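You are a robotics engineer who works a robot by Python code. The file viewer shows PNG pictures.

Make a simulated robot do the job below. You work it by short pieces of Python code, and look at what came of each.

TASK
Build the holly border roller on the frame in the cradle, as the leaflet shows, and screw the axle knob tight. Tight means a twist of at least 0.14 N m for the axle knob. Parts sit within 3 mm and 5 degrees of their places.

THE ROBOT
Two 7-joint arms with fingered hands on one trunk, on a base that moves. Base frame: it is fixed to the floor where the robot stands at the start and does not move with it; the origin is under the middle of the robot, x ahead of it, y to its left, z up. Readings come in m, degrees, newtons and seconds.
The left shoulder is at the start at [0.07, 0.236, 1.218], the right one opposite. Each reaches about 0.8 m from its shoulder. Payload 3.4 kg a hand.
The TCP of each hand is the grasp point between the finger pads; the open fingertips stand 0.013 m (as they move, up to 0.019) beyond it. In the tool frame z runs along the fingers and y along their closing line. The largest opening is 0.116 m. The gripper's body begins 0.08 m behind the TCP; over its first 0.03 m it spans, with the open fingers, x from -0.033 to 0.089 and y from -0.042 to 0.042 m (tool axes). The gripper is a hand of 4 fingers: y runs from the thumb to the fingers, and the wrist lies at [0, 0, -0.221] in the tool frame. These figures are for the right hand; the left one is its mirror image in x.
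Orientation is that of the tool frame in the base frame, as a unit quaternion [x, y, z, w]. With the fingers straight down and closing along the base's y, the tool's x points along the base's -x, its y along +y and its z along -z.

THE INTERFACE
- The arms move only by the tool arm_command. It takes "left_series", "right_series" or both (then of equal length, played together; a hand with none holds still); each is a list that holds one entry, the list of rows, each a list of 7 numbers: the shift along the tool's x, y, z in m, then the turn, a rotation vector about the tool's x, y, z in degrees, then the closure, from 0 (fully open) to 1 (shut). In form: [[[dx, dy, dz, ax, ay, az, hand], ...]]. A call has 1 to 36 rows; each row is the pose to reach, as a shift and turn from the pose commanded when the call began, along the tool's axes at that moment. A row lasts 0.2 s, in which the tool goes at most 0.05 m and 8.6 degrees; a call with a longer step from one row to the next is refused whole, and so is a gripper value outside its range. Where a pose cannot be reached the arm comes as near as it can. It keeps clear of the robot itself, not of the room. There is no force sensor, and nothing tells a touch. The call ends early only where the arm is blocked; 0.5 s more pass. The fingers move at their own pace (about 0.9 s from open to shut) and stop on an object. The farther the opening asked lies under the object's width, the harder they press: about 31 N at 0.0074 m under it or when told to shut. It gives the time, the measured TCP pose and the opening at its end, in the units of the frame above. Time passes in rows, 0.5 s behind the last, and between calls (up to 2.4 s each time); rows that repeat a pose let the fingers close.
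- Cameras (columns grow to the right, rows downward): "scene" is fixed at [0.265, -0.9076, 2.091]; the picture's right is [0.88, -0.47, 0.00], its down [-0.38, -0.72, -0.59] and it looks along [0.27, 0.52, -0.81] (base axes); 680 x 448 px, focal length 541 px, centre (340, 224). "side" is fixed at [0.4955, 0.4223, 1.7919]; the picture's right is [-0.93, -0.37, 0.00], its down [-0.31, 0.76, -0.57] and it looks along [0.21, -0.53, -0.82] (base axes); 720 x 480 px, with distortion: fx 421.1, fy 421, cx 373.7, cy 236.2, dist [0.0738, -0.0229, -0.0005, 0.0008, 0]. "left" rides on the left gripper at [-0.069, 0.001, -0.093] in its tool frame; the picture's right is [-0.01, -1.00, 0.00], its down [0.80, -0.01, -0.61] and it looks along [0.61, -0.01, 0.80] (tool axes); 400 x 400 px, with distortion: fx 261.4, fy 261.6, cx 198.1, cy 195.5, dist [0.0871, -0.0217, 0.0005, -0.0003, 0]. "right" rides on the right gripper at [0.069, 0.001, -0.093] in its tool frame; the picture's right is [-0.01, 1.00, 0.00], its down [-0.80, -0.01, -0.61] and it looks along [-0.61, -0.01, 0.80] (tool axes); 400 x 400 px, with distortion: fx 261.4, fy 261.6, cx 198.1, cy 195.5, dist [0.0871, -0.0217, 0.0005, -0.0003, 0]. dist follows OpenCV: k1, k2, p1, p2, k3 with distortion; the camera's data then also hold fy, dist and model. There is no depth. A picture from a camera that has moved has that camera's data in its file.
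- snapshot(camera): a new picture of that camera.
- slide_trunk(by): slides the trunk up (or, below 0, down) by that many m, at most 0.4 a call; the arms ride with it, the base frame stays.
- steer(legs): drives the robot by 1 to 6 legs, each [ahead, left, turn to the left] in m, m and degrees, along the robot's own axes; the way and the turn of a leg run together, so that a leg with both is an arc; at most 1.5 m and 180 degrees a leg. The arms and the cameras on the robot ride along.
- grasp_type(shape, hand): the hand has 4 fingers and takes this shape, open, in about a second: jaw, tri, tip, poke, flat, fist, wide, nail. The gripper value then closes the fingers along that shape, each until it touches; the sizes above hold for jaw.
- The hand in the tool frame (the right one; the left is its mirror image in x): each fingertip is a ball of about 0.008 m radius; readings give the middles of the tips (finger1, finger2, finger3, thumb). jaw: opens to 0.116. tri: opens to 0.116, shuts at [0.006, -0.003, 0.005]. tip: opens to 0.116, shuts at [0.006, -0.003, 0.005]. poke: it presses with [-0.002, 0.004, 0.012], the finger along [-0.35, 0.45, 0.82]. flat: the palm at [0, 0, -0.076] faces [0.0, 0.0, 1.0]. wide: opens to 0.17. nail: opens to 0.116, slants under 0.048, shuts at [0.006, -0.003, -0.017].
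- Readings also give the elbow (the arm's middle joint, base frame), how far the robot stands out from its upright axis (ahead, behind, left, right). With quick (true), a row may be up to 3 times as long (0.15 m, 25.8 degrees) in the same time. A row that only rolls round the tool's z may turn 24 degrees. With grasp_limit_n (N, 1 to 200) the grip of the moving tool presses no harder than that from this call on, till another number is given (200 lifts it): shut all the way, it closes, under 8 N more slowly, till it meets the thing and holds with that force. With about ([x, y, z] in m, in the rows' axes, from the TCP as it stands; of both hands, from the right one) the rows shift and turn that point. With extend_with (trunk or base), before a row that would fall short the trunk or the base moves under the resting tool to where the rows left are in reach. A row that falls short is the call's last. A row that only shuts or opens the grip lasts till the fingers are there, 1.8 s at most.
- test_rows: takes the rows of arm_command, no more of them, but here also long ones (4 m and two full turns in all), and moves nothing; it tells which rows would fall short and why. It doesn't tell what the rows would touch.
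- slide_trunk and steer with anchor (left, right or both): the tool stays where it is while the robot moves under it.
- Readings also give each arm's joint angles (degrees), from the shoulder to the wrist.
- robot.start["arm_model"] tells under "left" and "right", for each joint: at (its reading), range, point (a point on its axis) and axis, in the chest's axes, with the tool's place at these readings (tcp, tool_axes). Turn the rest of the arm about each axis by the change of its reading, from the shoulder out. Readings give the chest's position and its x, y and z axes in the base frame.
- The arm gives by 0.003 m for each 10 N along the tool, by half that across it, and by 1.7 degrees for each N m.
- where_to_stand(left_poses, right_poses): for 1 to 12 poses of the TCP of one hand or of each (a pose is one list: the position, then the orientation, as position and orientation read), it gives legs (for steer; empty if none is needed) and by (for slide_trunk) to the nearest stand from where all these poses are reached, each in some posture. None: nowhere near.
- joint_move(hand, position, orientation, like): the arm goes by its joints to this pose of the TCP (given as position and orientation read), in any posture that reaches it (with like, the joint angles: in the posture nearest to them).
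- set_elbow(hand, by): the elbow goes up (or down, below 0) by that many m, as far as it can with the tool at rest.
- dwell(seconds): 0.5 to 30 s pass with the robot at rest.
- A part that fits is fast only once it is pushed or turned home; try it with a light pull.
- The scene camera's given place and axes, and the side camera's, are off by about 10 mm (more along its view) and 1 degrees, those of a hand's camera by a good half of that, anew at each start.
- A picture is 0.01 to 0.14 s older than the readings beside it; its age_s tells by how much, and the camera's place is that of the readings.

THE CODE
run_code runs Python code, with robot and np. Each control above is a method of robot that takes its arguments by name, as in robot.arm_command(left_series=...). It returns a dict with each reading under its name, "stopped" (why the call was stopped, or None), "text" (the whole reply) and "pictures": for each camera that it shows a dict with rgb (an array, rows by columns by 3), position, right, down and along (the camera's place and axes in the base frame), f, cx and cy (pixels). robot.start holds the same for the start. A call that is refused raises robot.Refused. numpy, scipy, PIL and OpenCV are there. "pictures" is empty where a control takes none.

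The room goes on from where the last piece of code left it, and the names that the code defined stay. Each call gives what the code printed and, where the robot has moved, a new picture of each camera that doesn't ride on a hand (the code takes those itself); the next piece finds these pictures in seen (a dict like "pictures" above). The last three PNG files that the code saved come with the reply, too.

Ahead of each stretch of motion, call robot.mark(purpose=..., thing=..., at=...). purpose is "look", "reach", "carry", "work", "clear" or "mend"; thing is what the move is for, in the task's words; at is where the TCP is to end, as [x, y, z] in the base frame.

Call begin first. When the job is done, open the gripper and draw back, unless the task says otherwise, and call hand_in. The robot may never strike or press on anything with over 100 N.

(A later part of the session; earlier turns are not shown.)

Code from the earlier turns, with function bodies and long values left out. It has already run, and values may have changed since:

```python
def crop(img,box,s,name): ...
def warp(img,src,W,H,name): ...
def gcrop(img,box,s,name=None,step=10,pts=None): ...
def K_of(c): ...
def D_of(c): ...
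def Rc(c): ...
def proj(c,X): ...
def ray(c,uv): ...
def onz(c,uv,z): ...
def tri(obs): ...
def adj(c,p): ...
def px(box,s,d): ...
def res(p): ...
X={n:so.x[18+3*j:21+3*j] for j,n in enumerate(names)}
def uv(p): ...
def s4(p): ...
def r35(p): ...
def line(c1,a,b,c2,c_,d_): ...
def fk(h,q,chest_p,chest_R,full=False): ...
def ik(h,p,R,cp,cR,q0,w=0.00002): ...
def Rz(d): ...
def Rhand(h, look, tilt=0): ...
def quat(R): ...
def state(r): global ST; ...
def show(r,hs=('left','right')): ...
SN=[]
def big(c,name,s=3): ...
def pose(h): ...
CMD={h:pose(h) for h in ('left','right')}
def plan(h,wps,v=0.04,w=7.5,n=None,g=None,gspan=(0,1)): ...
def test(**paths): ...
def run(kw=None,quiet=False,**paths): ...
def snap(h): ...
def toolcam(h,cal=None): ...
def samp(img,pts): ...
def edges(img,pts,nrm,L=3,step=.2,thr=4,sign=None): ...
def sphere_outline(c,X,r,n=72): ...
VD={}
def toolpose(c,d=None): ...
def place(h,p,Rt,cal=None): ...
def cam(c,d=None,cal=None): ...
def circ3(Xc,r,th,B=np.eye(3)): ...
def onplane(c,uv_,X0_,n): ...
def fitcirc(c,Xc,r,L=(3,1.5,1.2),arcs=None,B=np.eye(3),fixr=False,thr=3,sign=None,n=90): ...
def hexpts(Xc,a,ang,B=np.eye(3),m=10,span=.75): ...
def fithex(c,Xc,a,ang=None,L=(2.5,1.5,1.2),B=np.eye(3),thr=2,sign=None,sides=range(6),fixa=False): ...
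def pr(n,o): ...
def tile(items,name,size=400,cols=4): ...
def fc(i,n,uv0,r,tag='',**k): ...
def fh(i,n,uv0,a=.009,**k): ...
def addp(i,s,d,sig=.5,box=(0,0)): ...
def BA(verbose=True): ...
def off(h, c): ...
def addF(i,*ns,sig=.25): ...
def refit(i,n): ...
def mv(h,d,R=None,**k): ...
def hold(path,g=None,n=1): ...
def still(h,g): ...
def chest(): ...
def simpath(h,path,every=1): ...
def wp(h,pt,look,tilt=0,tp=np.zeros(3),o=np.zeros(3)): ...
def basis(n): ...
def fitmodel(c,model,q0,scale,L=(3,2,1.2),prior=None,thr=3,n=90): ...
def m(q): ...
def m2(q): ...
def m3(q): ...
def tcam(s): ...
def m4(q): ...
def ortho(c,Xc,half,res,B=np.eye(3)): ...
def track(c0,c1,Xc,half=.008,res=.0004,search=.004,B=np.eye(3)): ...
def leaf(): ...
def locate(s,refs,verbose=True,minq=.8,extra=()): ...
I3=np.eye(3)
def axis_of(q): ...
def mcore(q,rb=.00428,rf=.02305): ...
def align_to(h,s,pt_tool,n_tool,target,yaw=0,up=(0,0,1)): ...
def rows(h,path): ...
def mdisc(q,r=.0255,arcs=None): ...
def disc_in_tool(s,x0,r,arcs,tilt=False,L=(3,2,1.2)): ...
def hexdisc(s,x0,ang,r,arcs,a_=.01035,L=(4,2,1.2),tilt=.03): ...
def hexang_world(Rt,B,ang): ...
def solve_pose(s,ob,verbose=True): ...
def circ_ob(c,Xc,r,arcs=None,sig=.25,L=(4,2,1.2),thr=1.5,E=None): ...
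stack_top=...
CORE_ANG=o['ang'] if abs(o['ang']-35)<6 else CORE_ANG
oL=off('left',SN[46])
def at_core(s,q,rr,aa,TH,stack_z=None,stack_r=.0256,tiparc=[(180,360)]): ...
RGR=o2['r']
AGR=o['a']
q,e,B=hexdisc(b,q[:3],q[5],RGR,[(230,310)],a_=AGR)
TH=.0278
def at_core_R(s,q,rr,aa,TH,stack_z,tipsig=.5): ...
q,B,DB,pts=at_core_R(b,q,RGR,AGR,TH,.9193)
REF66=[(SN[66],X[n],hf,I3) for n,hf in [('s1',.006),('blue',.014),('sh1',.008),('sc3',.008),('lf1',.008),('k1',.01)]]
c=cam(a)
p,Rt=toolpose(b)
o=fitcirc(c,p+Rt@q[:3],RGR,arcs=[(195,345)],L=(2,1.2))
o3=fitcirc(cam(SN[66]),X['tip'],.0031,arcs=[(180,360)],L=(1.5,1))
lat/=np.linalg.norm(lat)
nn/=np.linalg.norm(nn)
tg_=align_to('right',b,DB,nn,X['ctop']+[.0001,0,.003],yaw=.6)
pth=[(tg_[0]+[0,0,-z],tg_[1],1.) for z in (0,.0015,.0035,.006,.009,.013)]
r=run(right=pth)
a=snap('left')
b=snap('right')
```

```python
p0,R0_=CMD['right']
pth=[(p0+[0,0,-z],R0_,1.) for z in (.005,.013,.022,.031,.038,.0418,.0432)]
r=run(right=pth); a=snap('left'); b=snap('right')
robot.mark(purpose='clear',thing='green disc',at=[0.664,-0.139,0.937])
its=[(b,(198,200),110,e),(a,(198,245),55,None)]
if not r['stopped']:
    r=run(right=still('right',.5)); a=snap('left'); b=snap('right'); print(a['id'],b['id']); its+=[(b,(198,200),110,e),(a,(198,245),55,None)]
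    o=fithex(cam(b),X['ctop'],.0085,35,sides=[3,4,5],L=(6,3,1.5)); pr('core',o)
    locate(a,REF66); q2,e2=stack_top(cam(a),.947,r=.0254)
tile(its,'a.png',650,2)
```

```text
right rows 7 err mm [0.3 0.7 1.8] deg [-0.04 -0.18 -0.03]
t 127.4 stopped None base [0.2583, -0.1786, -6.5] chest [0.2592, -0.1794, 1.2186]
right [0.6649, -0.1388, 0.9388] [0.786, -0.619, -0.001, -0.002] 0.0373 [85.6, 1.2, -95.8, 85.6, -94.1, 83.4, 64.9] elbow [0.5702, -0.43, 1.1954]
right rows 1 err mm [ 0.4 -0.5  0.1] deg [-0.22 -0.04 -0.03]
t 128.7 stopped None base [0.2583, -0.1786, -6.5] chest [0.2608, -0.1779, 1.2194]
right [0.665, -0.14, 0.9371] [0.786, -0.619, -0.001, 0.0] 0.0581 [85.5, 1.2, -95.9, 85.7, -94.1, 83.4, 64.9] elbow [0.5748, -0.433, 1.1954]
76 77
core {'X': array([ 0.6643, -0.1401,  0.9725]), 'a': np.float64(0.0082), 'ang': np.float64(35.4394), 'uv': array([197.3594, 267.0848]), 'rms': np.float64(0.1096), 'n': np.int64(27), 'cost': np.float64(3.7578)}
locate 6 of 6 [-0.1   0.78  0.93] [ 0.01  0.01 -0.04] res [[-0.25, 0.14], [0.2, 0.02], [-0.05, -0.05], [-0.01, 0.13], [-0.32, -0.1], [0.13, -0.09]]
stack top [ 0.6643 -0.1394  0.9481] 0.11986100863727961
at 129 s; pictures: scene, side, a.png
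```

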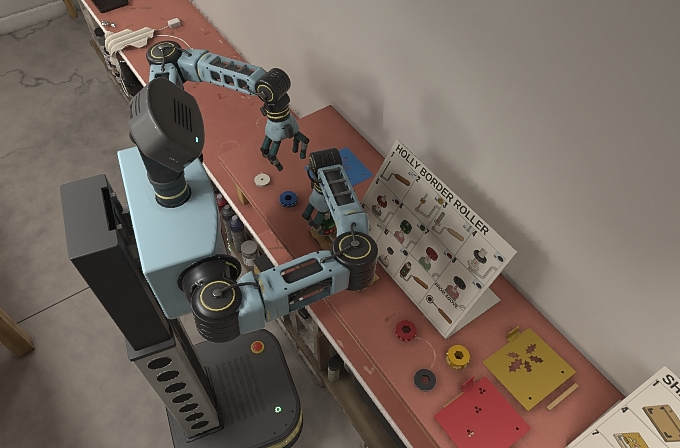

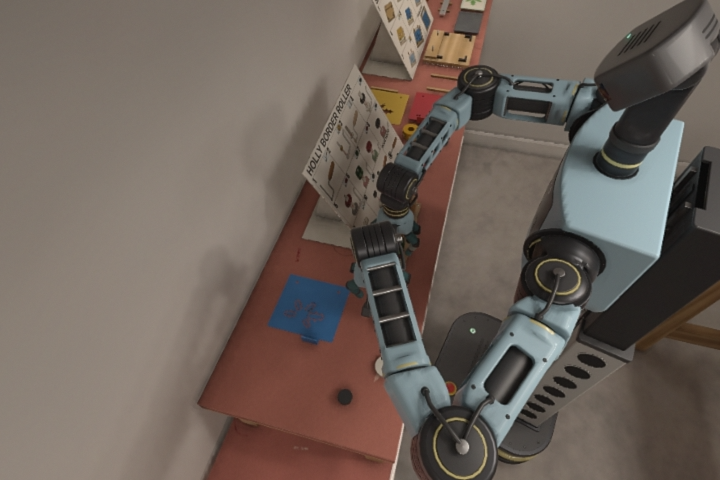

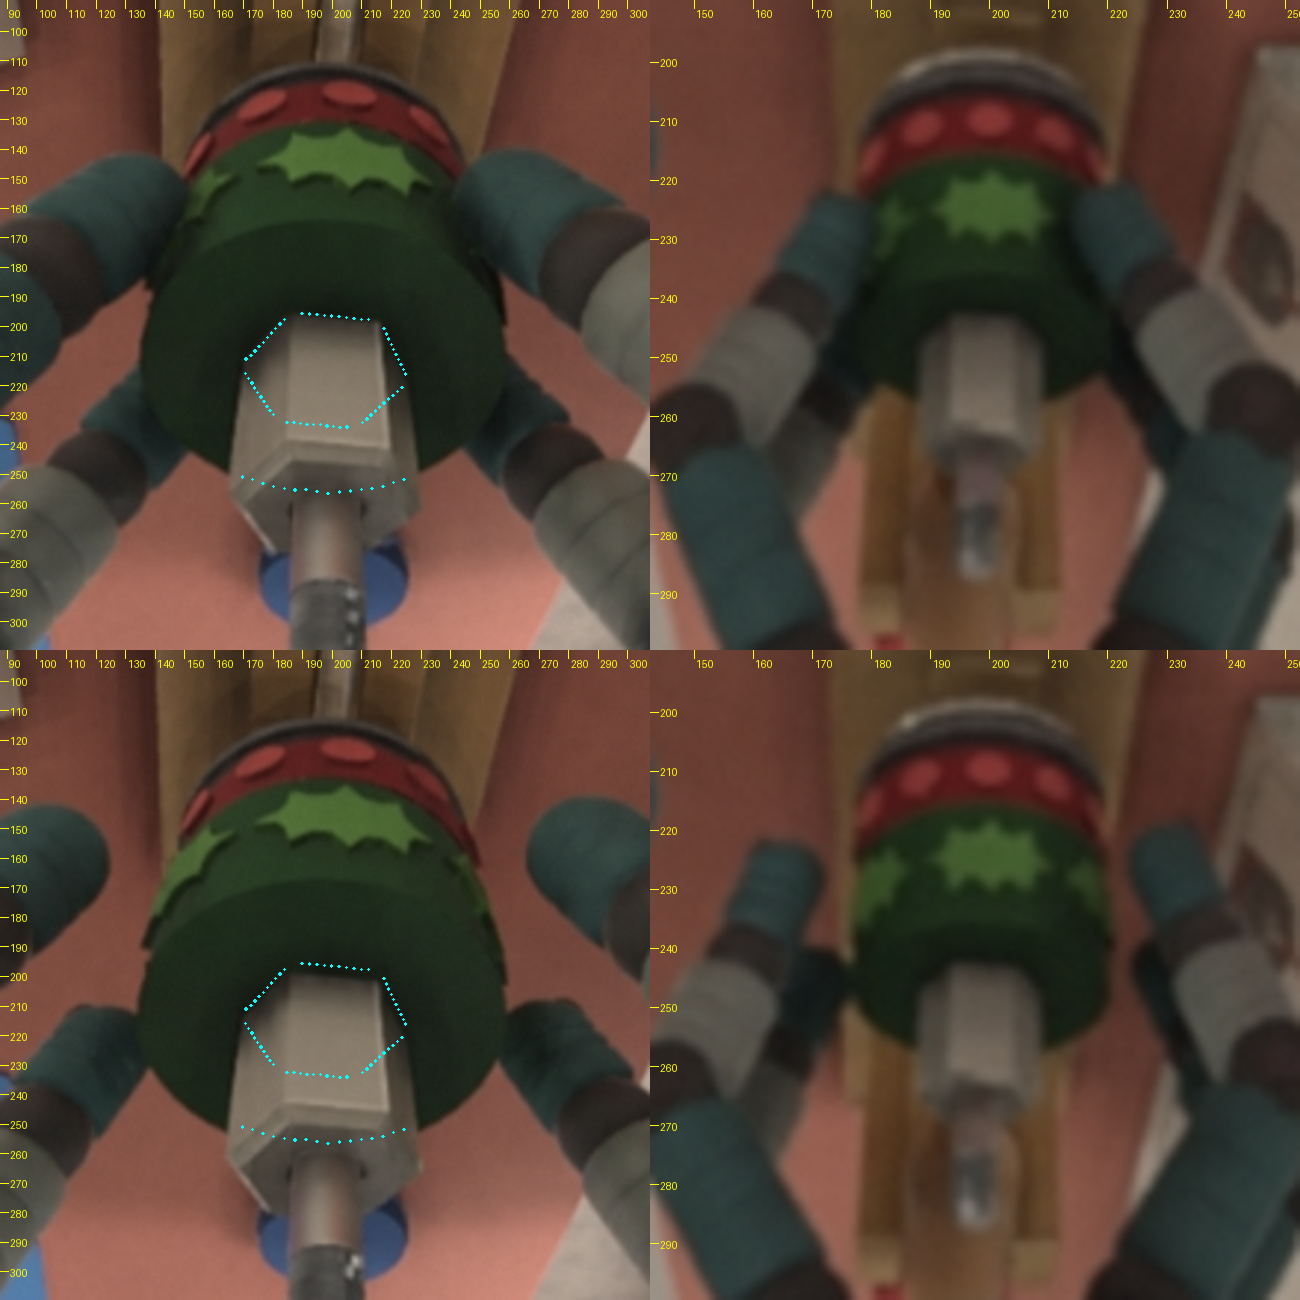

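```python
CORE_ANG=35.4; p0,R0_=CMD['right']; rr=X['redR']; oR=np.array([0,-.0005,0])
pth=plan('right',[(p0+[0,-.002,.055],R0_),(p0+[.012,-.07,.075],R0_),wp('right',[.696,-.42,.995],105,0,o=oR),wp('right',[rr[0],rr[1],.918],105,0,o=oR)],g=.48,v=.04)
t=robot.test_rows(right_series=[rows('right',pth)])['text']; print(len(pth),t); print(np.array([x[0] for x in pth]).round(3))
if t.startswith('every'):
    robot.mark(purpose='reach',thing='second red disc',at=[0.703,-0.493,0.874])
    r=run(right=pth); a=snap('left'); b=snap('right'); print(a['id'],b['id']); big(b,'a.png',2.5); tile([(a,(198,245),55,None)],'b.png',700)
```

```text
13 every row is in reach
right fingertips at the last pose, as now bent (base frame): [[0.672, -0.52, 0.914], [0.662, -0.483, 0.913], [0.734, -0.464, 0.913], [0.744, -0.501, 0.914]]
[[ 0.665 -0.14   0.96 ]
 [ 0.665 -0.142  0.992]
 [ 0.67  -0.169  1.007]
 [ 0.677 -0.212  1.012]
 [ 0.681 -0.25   1.011]
 [ 0.685 -0.288  1.01 ]
 [ 0.688 -0.328  1.007]
 [ 0.691 -0.365  1.003]
 [ 0.694 -0.4    0.999]
 [ 0.697 -0.43   0.991]
 [ 0.7   -0.457  0.969]
 [ 0.702 -0.481  0.936]
 [ 0.703 -0.492  0.918]]
right rows 13 err mm [1.6 1.1 0.3] deg [-0.04  0.32 -0.05]
t 132.3 stopped None base [0.2583, -0.1786, -6.5] chest [0.2602, -0.1811, 1.2186]
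right [0.7047, -0.4912, 0.9183] [0.793, -0.609, -0.002, 0.002] 0.0595 [81.6, 55.9, -93.2, 99.8, -96.5, 80.9, 23.1] elbow [0.4498, -0.6548, 1.1941]
78 79
at 132 s; pictures: scene, side, a.png, b.png
```

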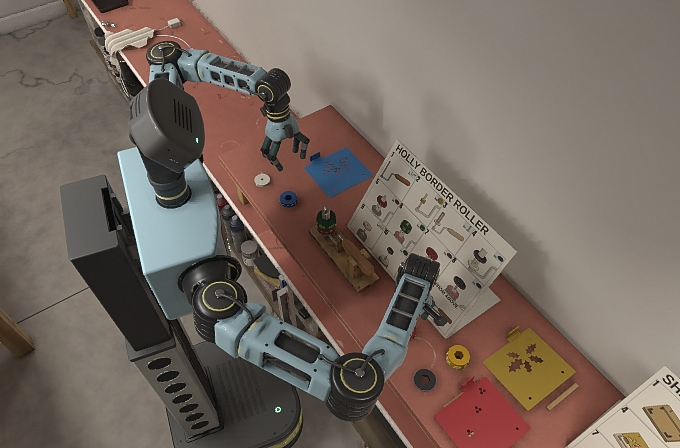

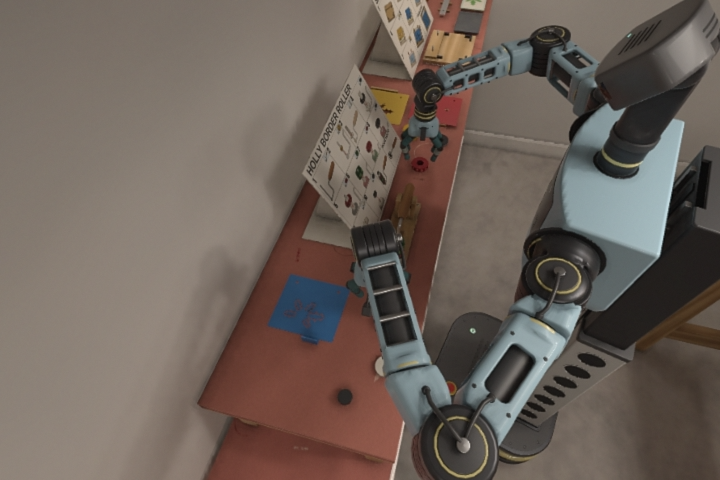

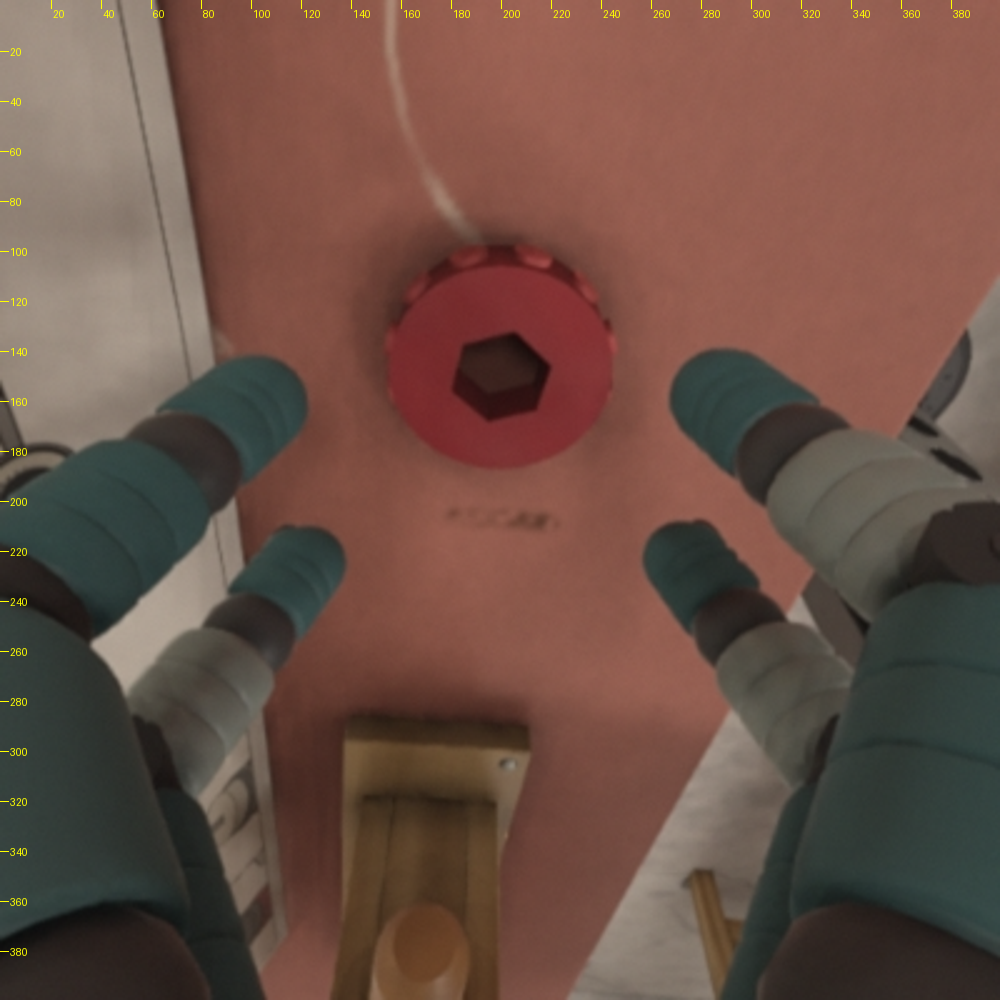

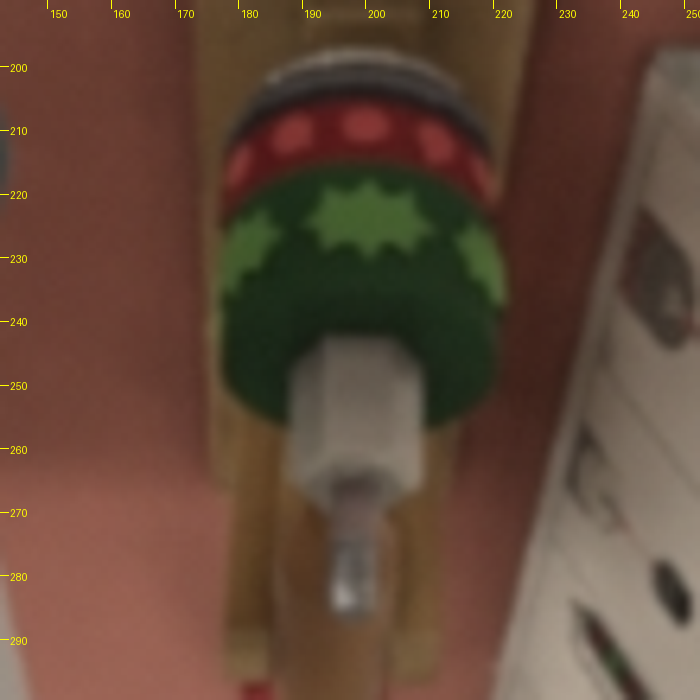

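```python
c=cam(b); o=fithex(c,onz(c,[(200,150.5)],X['redR'][2])[0],.0103,1.7); pr('red',o); o2=fitcirc(c,o['X'],.0255,arcs=[(195,345)]); pr('rim',o2); RR2=o2['r']; AR2=o['a']
oR=off('right',b); print(oR)
r=run(right=plan('right',[wp('right',np.r_[o['X'][:2],.8741],105,0,o=oR)],v=.016)); b=snap('right')
q,e,B=hexdisc(b,[0,0,.0015],(o['ang']-105)%60,RR2,[(195,345)],a_=AR2,L=(6,3,1.5,1.2)); its=[(b,(198,185),90,e)]
if np.linalg.norm(q[:2])<.0025 and q[2]<.0032:
    r=run(right=still('right',1.)*9,kw=dict(grasp_limit_n=7)); print(r['right_fingertips']); b=snap('right')
    q,e,B=hexdisc(b,q[:3],q[5],RR2,[(230,310)],a_=AR2); its.append((b,(198,185),90,e))
tile(its,'a.png',700)
```

```text
red {'X': array([ 0.7026, -0.492 ,  0.8724]), 'a': np.float64(0.0104), 'ang': np.float64(59.1103), 'uv': array([199.8133, 151.0034]), 'rms': np.float64(0.054), 'n': np.int64(60), 'cost': np.float64(0.1867)}
rim {'X': array([ 0.7026, -0.4921,  0.8724]), 'r': np.float64(0.0258), 'uv': array([199.8535, 150.7994]), 'rms': np.float64(0.1315), 'n': np.int64(37)}
[0.0016 0.0016 0.0001]
right rows 4 err mm [0.2 0.6 1.1] deg [-0.04  0.32 -0.05]
t 133.6 stopped None base [0.2583, -0.1786, -6.5] chest [0.2601, -0.1802, 1.2208]
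right [0.7012, -0.493, 0.8751] [0.793, -0.609, -0.002, 0.002] 0.0595 [78.1, 54.6, -96.5, 97.2, -99.2, 75.1, 22.7] elbow [0.4534, -0.6478, 1.181]
disc in tool [-0.0006 -0.0008  0.0016] tilt [0.28 0.29] hex 14.0 rms 0.07 96
right rows 9 err mm [0.1 0.7 1.1] deg [-0.04  0.32 -0.05]
t 136.6 stopped None base [0.2583, -0.1786, -6.5] chest [0.2601, -0.1802, 1.2208]
right [0.7011, -0.4929, 0.8751] [0.793, -0.609, -0.002, 0.002] 0.0371 [78.0, 54.6, -96.5, 97.3, -99.2, 75.0, 22.8] elbow [0.4509, -0.6503, 1.1786]
[[0.0191, 0.0259, 0.004], [-0.0191, 0.0275, 0.0053], [-0.0197, -0.0262, 0.0046], [0.019, -0.0256, 0.0044]]
disc in tool [-0.0008  0.0003  0.0012] tilt [0.42 0.69] hex 13.1 rms 0.07 76
at 137 s; pictures: scene, side, a.png
```

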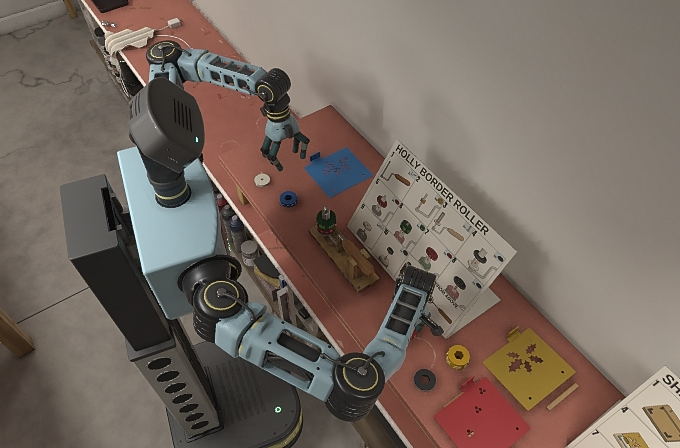

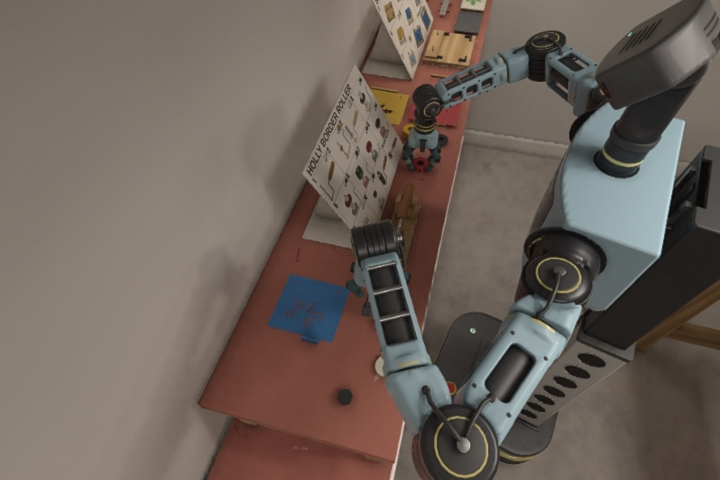

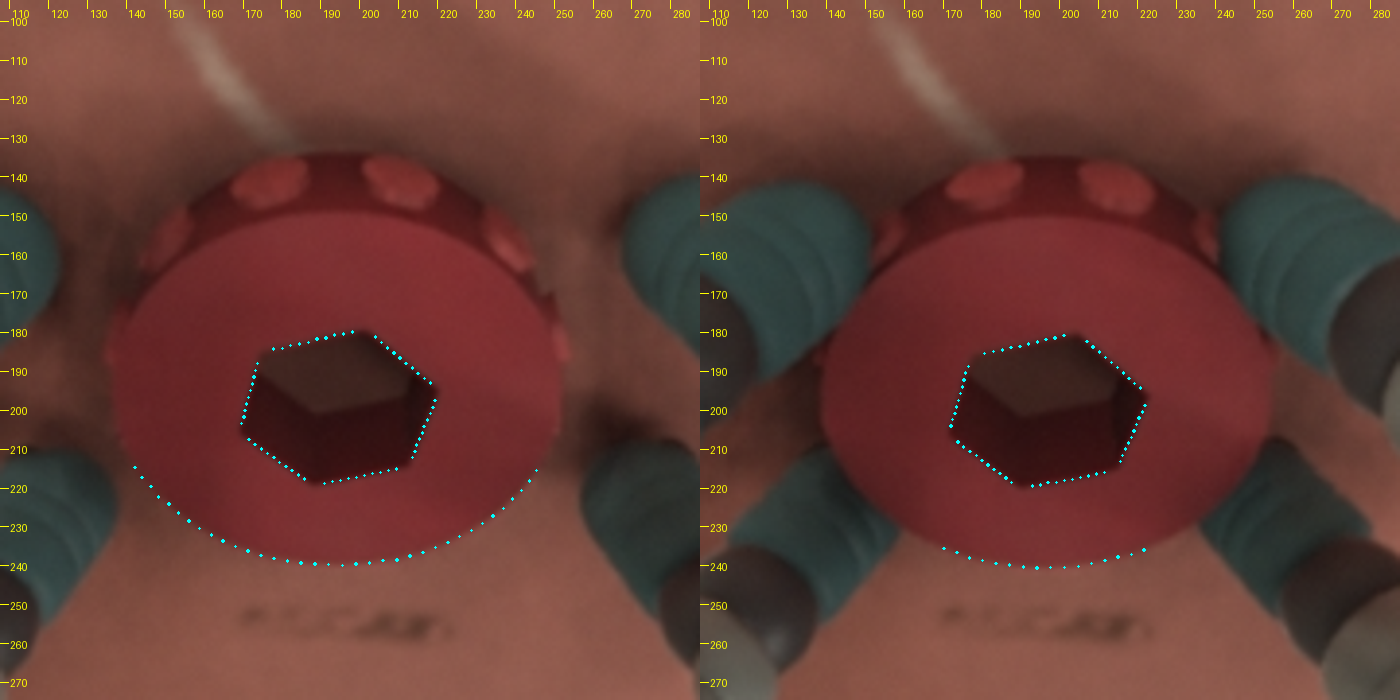

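```python
import inspect
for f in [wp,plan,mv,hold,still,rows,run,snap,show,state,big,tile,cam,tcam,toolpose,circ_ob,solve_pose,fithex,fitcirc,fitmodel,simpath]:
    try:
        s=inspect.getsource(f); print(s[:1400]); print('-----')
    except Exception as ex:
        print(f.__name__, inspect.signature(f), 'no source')
big(cam(b),'a.png',2)
```

```text
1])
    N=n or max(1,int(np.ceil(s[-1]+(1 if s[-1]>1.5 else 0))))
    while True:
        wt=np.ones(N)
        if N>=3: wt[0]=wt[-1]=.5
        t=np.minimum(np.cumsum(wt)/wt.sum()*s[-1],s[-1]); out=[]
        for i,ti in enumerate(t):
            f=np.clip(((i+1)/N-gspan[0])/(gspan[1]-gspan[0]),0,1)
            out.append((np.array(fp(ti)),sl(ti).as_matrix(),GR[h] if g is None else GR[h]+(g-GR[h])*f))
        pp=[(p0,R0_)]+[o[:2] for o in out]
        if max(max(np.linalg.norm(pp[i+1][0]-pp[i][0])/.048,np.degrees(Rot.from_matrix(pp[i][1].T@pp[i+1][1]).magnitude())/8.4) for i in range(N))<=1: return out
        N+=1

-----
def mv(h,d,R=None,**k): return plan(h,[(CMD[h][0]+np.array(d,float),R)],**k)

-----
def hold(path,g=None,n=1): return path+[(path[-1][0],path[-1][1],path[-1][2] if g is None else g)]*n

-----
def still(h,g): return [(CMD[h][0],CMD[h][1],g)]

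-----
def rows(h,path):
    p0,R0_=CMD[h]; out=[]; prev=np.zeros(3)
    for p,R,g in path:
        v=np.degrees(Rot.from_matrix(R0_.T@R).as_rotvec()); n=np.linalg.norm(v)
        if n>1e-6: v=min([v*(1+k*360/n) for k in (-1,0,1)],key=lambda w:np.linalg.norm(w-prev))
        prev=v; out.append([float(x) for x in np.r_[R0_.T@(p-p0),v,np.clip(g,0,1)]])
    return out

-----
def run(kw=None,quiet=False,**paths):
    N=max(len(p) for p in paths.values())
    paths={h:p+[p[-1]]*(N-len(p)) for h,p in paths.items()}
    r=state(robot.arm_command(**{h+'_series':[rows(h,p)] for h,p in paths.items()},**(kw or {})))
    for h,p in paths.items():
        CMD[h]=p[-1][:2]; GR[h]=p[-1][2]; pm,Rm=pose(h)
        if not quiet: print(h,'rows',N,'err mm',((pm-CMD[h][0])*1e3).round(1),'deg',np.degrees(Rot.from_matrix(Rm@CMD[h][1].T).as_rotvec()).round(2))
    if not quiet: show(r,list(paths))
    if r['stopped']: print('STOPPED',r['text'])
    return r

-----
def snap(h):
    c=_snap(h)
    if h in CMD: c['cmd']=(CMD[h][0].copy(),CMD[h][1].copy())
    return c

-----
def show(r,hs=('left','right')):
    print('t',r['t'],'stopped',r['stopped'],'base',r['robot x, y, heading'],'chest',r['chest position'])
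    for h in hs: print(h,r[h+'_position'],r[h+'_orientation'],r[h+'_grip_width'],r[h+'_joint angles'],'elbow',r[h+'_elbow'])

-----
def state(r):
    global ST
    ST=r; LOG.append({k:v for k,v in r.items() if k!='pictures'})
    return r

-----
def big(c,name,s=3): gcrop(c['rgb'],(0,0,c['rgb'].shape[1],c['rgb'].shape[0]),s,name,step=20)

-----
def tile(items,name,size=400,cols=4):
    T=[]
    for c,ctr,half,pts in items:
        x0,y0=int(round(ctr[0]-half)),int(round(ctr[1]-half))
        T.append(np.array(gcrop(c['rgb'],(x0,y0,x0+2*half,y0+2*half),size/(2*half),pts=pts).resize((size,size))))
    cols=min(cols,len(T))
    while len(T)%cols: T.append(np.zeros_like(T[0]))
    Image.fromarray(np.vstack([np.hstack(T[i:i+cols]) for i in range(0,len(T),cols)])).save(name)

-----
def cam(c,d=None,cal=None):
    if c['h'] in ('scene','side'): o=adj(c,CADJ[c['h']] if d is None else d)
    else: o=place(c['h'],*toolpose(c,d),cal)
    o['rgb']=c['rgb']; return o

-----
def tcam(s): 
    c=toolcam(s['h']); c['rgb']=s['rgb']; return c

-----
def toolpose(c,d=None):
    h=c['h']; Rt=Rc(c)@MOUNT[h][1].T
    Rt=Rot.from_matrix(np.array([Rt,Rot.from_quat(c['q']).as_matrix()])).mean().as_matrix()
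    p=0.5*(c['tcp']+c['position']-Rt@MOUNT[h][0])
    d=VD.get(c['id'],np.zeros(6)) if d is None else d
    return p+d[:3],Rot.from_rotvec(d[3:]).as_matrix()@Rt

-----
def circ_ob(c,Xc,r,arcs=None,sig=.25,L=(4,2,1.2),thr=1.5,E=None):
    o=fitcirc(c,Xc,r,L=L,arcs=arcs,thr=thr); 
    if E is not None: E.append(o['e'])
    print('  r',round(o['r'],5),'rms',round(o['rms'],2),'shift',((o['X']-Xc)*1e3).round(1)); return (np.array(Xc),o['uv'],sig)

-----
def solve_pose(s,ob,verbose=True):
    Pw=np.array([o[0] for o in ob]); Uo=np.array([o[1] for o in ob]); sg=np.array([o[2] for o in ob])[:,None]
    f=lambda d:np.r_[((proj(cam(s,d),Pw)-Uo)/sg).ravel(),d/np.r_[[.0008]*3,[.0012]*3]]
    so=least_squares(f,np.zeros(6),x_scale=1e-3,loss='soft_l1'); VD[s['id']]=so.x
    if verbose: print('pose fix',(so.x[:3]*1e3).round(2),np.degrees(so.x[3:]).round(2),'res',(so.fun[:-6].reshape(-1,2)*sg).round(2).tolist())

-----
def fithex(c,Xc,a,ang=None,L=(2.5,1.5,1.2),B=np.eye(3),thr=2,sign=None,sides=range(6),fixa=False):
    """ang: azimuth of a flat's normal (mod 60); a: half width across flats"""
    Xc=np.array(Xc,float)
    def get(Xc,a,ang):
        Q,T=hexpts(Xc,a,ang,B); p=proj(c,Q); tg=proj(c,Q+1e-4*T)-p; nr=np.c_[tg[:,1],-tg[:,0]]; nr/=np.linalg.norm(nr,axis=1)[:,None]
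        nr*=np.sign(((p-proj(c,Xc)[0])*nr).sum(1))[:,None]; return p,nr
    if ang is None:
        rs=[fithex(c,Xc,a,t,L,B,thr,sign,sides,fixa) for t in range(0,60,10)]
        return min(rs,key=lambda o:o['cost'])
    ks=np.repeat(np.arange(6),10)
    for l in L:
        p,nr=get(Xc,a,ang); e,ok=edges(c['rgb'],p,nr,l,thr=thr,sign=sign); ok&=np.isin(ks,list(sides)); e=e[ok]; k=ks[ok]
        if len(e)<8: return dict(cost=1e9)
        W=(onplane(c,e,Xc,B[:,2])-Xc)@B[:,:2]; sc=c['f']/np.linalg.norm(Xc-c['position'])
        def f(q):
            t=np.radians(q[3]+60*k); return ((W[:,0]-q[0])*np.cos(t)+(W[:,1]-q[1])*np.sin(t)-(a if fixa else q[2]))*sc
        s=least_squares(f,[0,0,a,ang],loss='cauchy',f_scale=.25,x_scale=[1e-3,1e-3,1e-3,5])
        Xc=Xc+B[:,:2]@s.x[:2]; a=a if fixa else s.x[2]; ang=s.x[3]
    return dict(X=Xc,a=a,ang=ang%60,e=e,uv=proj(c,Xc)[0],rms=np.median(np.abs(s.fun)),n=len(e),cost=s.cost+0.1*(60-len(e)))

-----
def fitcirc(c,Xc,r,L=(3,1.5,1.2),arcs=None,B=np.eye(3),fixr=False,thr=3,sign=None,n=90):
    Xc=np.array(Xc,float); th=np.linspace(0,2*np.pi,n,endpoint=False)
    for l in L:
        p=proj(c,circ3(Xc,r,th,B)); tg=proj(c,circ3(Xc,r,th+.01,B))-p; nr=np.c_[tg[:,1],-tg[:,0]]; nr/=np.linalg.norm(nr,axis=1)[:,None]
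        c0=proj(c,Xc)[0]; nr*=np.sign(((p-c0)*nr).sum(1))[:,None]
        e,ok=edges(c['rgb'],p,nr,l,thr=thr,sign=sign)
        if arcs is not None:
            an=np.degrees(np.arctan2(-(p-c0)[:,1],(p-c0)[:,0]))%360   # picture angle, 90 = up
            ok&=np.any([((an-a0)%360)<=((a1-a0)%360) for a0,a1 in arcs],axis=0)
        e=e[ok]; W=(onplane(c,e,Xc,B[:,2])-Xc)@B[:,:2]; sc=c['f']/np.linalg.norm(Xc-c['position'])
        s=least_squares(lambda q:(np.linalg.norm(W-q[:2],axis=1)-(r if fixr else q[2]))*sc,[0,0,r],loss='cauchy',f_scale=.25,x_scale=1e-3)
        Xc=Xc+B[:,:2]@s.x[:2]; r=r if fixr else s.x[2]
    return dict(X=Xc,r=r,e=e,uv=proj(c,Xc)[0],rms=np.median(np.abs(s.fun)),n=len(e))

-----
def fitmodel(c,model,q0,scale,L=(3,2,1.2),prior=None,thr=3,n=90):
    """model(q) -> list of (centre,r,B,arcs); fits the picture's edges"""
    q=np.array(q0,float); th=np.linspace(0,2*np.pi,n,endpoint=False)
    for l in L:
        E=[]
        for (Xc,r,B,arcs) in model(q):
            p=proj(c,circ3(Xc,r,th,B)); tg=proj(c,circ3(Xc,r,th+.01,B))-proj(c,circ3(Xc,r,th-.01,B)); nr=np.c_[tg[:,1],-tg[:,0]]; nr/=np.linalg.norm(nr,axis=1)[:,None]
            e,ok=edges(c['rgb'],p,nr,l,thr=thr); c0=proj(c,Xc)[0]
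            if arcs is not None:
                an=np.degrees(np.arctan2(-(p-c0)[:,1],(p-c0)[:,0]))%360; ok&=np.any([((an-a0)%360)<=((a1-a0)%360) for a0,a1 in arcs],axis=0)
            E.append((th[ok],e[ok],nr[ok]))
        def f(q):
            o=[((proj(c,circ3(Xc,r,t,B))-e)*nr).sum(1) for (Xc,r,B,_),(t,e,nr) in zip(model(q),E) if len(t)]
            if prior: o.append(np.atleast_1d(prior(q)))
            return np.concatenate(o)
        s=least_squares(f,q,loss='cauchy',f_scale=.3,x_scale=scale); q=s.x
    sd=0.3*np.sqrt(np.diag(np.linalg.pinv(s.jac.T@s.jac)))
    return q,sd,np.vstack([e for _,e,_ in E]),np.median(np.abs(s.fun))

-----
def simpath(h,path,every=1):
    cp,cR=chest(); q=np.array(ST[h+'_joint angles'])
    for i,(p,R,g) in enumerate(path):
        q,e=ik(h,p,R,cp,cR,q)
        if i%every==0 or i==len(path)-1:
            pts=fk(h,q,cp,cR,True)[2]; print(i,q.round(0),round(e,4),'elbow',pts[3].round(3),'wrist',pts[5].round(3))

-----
at 137 s; pictures: a.png
```

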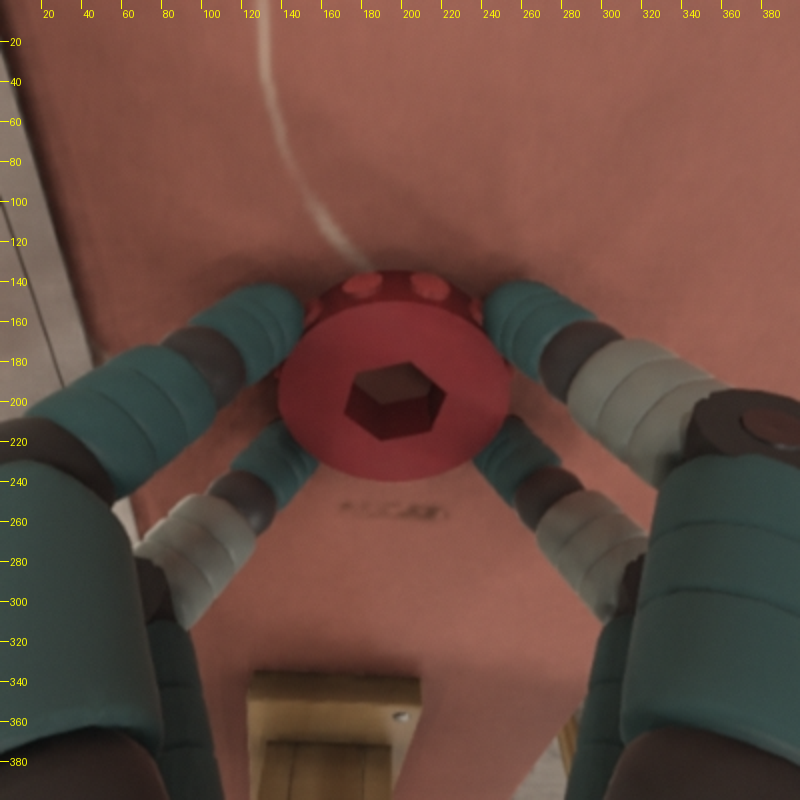

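```python
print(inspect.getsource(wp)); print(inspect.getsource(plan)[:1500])
p,Rt=toolpose(b); print(p,hexang_world(Rt,B,q[5]), oR, oL)
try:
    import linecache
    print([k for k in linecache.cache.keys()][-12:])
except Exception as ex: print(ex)
```

```text
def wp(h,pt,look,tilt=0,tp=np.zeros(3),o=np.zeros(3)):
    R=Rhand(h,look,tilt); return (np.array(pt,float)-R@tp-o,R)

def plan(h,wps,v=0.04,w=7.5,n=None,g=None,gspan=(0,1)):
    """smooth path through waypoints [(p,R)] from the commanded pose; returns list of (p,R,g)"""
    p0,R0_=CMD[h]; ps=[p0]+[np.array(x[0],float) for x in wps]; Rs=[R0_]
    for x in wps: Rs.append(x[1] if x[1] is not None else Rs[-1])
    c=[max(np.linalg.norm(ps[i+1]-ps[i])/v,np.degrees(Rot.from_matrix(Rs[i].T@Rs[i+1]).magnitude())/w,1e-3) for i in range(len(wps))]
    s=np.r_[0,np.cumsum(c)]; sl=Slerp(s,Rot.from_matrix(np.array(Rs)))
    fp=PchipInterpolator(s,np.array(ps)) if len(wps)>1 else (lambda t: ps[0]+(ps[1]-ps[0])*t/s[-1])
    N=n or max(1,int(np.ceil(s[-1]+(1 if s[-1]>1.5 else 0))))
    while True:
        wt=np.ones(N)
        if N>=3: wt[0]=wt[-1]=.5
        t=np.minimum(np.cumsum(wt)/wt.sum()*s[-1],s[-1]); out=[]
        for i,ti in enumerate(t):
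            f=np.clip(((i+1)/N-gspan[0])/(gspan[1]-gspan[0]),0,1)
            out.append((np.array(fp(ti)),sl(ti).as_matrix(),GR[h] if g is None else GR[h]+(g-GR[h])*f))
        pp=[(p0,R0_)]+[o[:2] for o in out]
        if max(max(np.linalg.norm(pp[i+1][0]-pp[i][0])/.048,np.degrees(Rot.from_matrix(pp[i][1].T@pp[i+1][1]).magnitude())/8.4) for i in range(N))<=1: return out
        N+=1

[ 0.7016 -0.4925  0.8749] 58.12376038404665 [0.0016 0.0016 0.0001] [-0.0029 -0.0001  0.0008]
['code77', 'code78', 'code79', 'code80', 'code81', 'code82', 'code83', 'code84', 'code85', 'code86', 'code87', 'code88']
at 137 s; pictures: none, as the robot has not moved
```

```python
TH=.0135; DB=q[:3]-B[:,2]*TH; ct=X['ctop']; oR=np.array([.0005,0,0])
p,Rt=toolpose(b); lk=105+(CORE_ANG-hexang_world(Rt,B,q[5])); print(lk)
p0,R0_=CMD['right']
pth=[(p0+[0,0,.003],R0_,1.)]
pth+=plan('right',[(p0+[-.001,0,.05],R0_),wp('right',[.685,-.43,.975],99,0,DB,oR),wp('right',[.668,-.29,1.018],89,0,DB,oR),wp('right',[ct[0],ct[1]-.02,1.018],lk,0,DB,oR),wp('right',[ct[0],ct[1],1.008],lk,0,DB,oR)],v=.036)
pth+=[wp('right',[ct[0],ct[1],z],lk,0,DB,oR)+(1.,) for z in (1.0,.989,.981,.9765)]
full=pth+[wp('right',[ct[0],ct[1],z],lk,0,DB,oR)+(1.,) for z in (.948,)]
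t=robot.test_rows(right_series=[rows('right',full)])['text']; print(len(pth),t); simpath('right',full,4)
print(np.array([p_+R_@DB for p_,R_,g in pth]).round(3))
if t.startswith('every'):
    robot.mark(purpose='carry',thing='second red disc',at=[0.664,-0.139,0.9625])
    r=run(right=pth); print(r['right_fingertips']); a=snap('left'); b=snap('right'); print(a['id'],b['id']); big(b,'a.png',2.5); tile([(a,(198,255),60,None)],'b.png',800)
```

```text
82.27623961595336
19 every row is in reach
right fingertips at the last pose, as now bent (base frame): [[0.636, -0.155, 0.959], [0.64, -0.118, 0.958], [0.692, -0.125, 0.958], [0.687, -0.162, 0.959]]
0 [ 78.  55. -96.  97. -99.  75.  22.] 0.0 elbow [ 0.451 -0.648  1.181] wrist [ 0.701 -0.494  1.098]
4 [ 86.  55. -89. 107. -93.  89.  35.] 0.0 elbow [ 0.456 -0.648  1.208] wrist [ 0.689 -0.451  1.199]
8 [ 90.  37. -84. 109. -89.  95.  64.] 0.0 elbow [ 0.519 -0.588  1.222] wrist [ 0.67  -0.325  1.251]
12 [ 91.  11. -85.  94. -89.  95.  83.] 0.0 elbow [ 0.569 -0.476  1.228] wrist [ 0.664 -0.188  1.254]
16 [ 90.   1. -89.  86. -90.  91.  86.] 0.0 elbow [ 0.575 -0.432  1.22 ] wrist [ 0.664 -0.14   1.225]
19 [ 87.   1. -93.  86. -93.  86.  86.] 0.0 elbow [ 0.574 -0.431  1.205] wrist [ 0.664 -0.14   1.184]
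[[ 0.701 -0.493  0.862]
 [ 0.7   -0.493  0.878]
 [ 0.7   -0.493  0.91 ]
 [ 0.695 -0.479  0.939]
 [ 0.689 -0.45   0.963]
 [ 0.683 -0.421  0.98 ]
 [ 0.678 -0.391  0.994]
 [ 0.674 -0.358  1.006]
 [ 0.67  -0.324  1.015]
 [ 0.668 -0.29   1.018]
 [ 0.666 -0.256  1.018]
 [ 0.665 -0.221  1.018]
 [ 0.664 -0.187  1.018]
 [ 0.664 -0.154  1.017]
 [ 0.664 -0.139  1.008]
 [ 0.664 -0.139  1.   ]
 [ 0.664 -0.139  0.989]
 [ 0.664 -0.139  0.981]
 [ 0.664 -0.139  0.976]]
right rows 19 err mm [0.8 1.5 1.4] deg [0.09 0.08 0.02]
t 141.0 stopped None base [0.2583, -0.1786, -6.5] chest [0.2612, -0.1787, 1.2169]
right [0.6648, -0.1386, 0.9926] [-0.658, 0.753, 0.001, 0.0] 0.0372 [91.8, 1.5, -92.2, 87.0, -88.1, 87.8, 86.6] elbow [0.5755, -0.433, 1.2255]
[[0.0191, 0.0259, 0.004], [-0.0189, 0.0262, 0.005], [-0.0197, -0.0262, 0.0046], [0.0185, -0.0247, 0.004]]
82 83
at 141 s; pictures: scene, side, a.png, b.png
```

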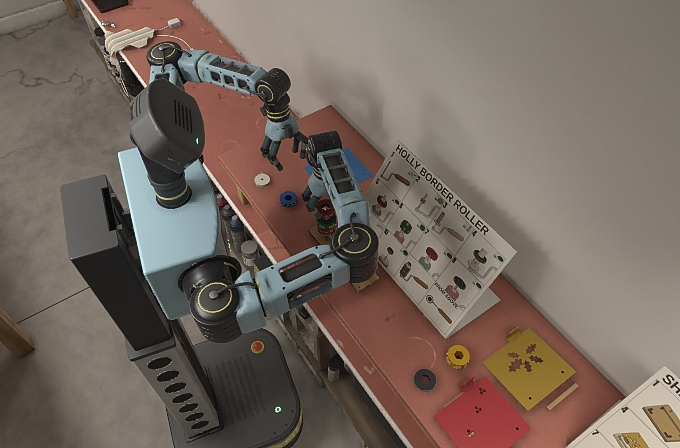

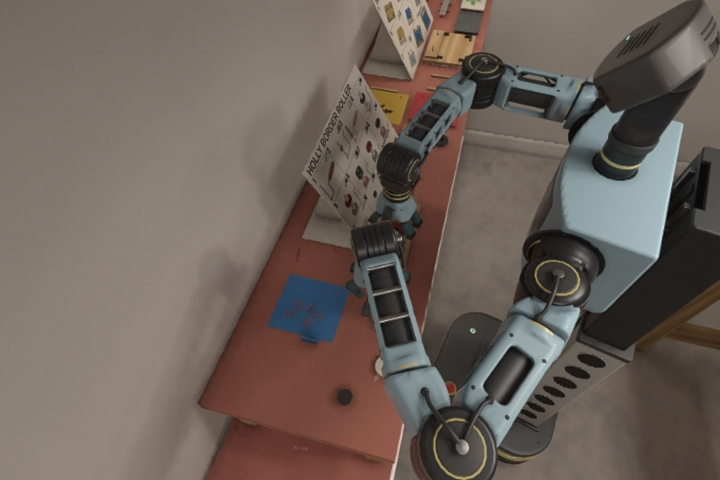

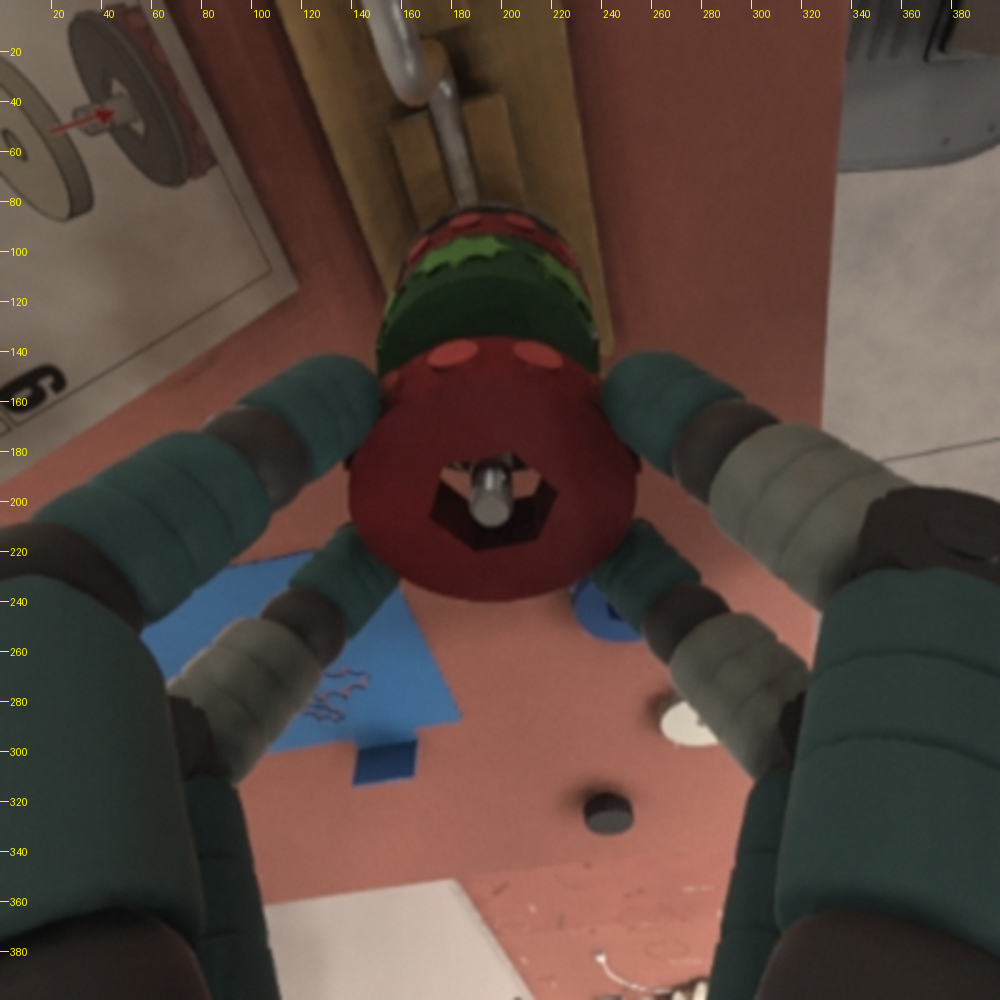

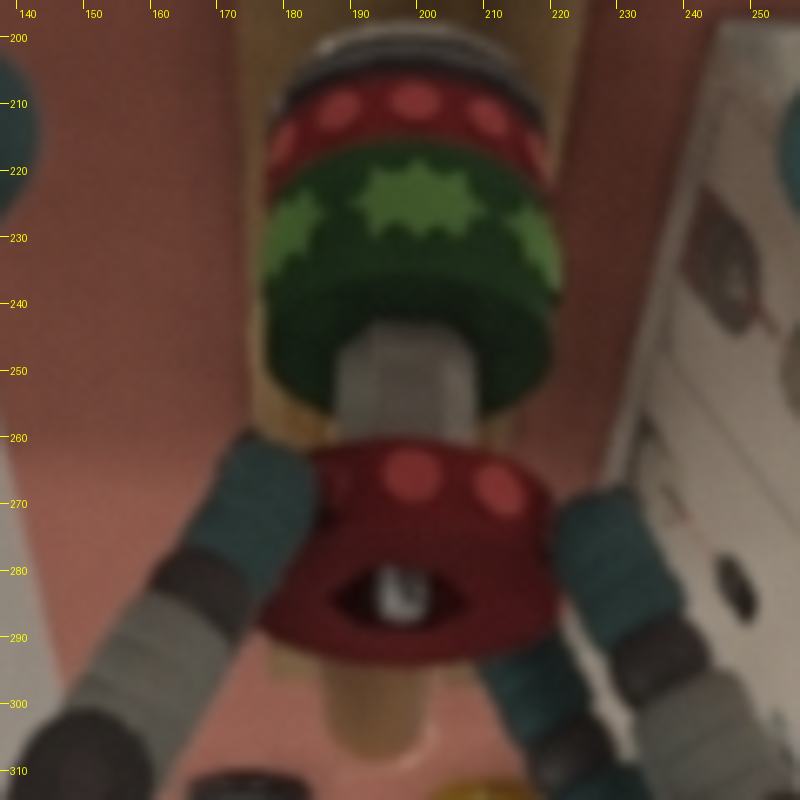

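```python
def at_core_R2(s,q,rr,aa,TH,tipsig=.4,caparc=[(100,290)]):
    VD[s['id']]=np.zeros(6); c=cam(s); E=[]
    ob=[circ_ob(c,X['tip'],.0031,[(200,340)],tipsig,E=E,L=(3,1.5,1.2)),circ_ob(c,X['cap'],.0232,caparc,.5,E=E),circ_ob(c,X['knob'],.0153,[(190,350)],.5,E=E)]
    solve_pose(s,ob); q,e,B=hexdisc(s,q[:3],q[5],rr,[(230,310)],a_=aa); p,Rt=toolpose(s); DB=q[:3]-B[:,2]*TH
    print('disc bottom - core top',(p+Rt@DB-X['ctop'])*1e3,'hex',hexang_world(Rt,B,q[5]),'normal',Rt@B[:,2])
    c=cam(s); pts=np.vstack(E+[e,proj(c,X['lf1'])])
    return q,B,DB,pts
q,B,DB,pts=at_core_R2(b,q,RR2,AR2,TH); tile([(b,(210,230),120,pts)],'a.png',1100)
locate(a,REF66); c=cam(a); p,Rt=toolpose(b)
o=fitcirc(c,p+Rt@q[:3],RR2,arcs=[(215,325)],L=(2,1.2),fixr=True); o3=fitcirc(cam(SN[66]),X['tip'],.0031,arcs=[(180,360)],L=(1.5,1))
lat=np.cross([0,0,1],ray(c,[(197,290)])[0]); lat/=np.linalg.norm(lat); print('left cam lateral',lat,(o['X']-X['ctop'])@lat*1e3,'tip seen',(o3['X']-X['tip'])@lat*1e3,'right cam says',(p+Rt@q[:3]-X['ctop'])@lat*1e3)
tile([(a,(198,265),45,np.vstack([o['e'],proj(c,hexpts(p+Rt@q[:3],AR2,35.4)[0])]))],'b.png',900)
```

```text
r 0.00306 rms 0.05 shift [-0.3  1.   0. ]
  r 0.02346 rms 0.06 shift [-0.5  1.   0. ]
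  r 0.01482 rms 0.06 shift [0.3 2.1 0. ]
pose fix [ 0.29 -0.57 -0.45] [-0.    0.    0.01] res [[-0.06, -0.06], [-0.1, 0.14], [0.3, -0.18]]
disc in tool [-0.0006  0.0003  0.0008] tilt [0.39 1.19] hex 12.7 rms 0.08 72
disc bottom - core top [-0.0424  0.0953  4.967 ] hex 35.01899550138489 normal [-0.0027  0.0202  0.9998]
locate 5 of 6 [-0.25 -0.12  0.1 ] [ 0.01  0.01 -0.01] res [[0.06, 0.12], [-0.03, -0.09], [-0.07, 0.17], [-0.17, -0.08], [0.07, -0.09]]
left cam lateral [ 0.9899  0.1419 -0.    ] -1.0010597996388493 tip seen -2.9092728868819195 right cam says -0.025547738581656057
at 141 s; pictures: a.png, b.png
```

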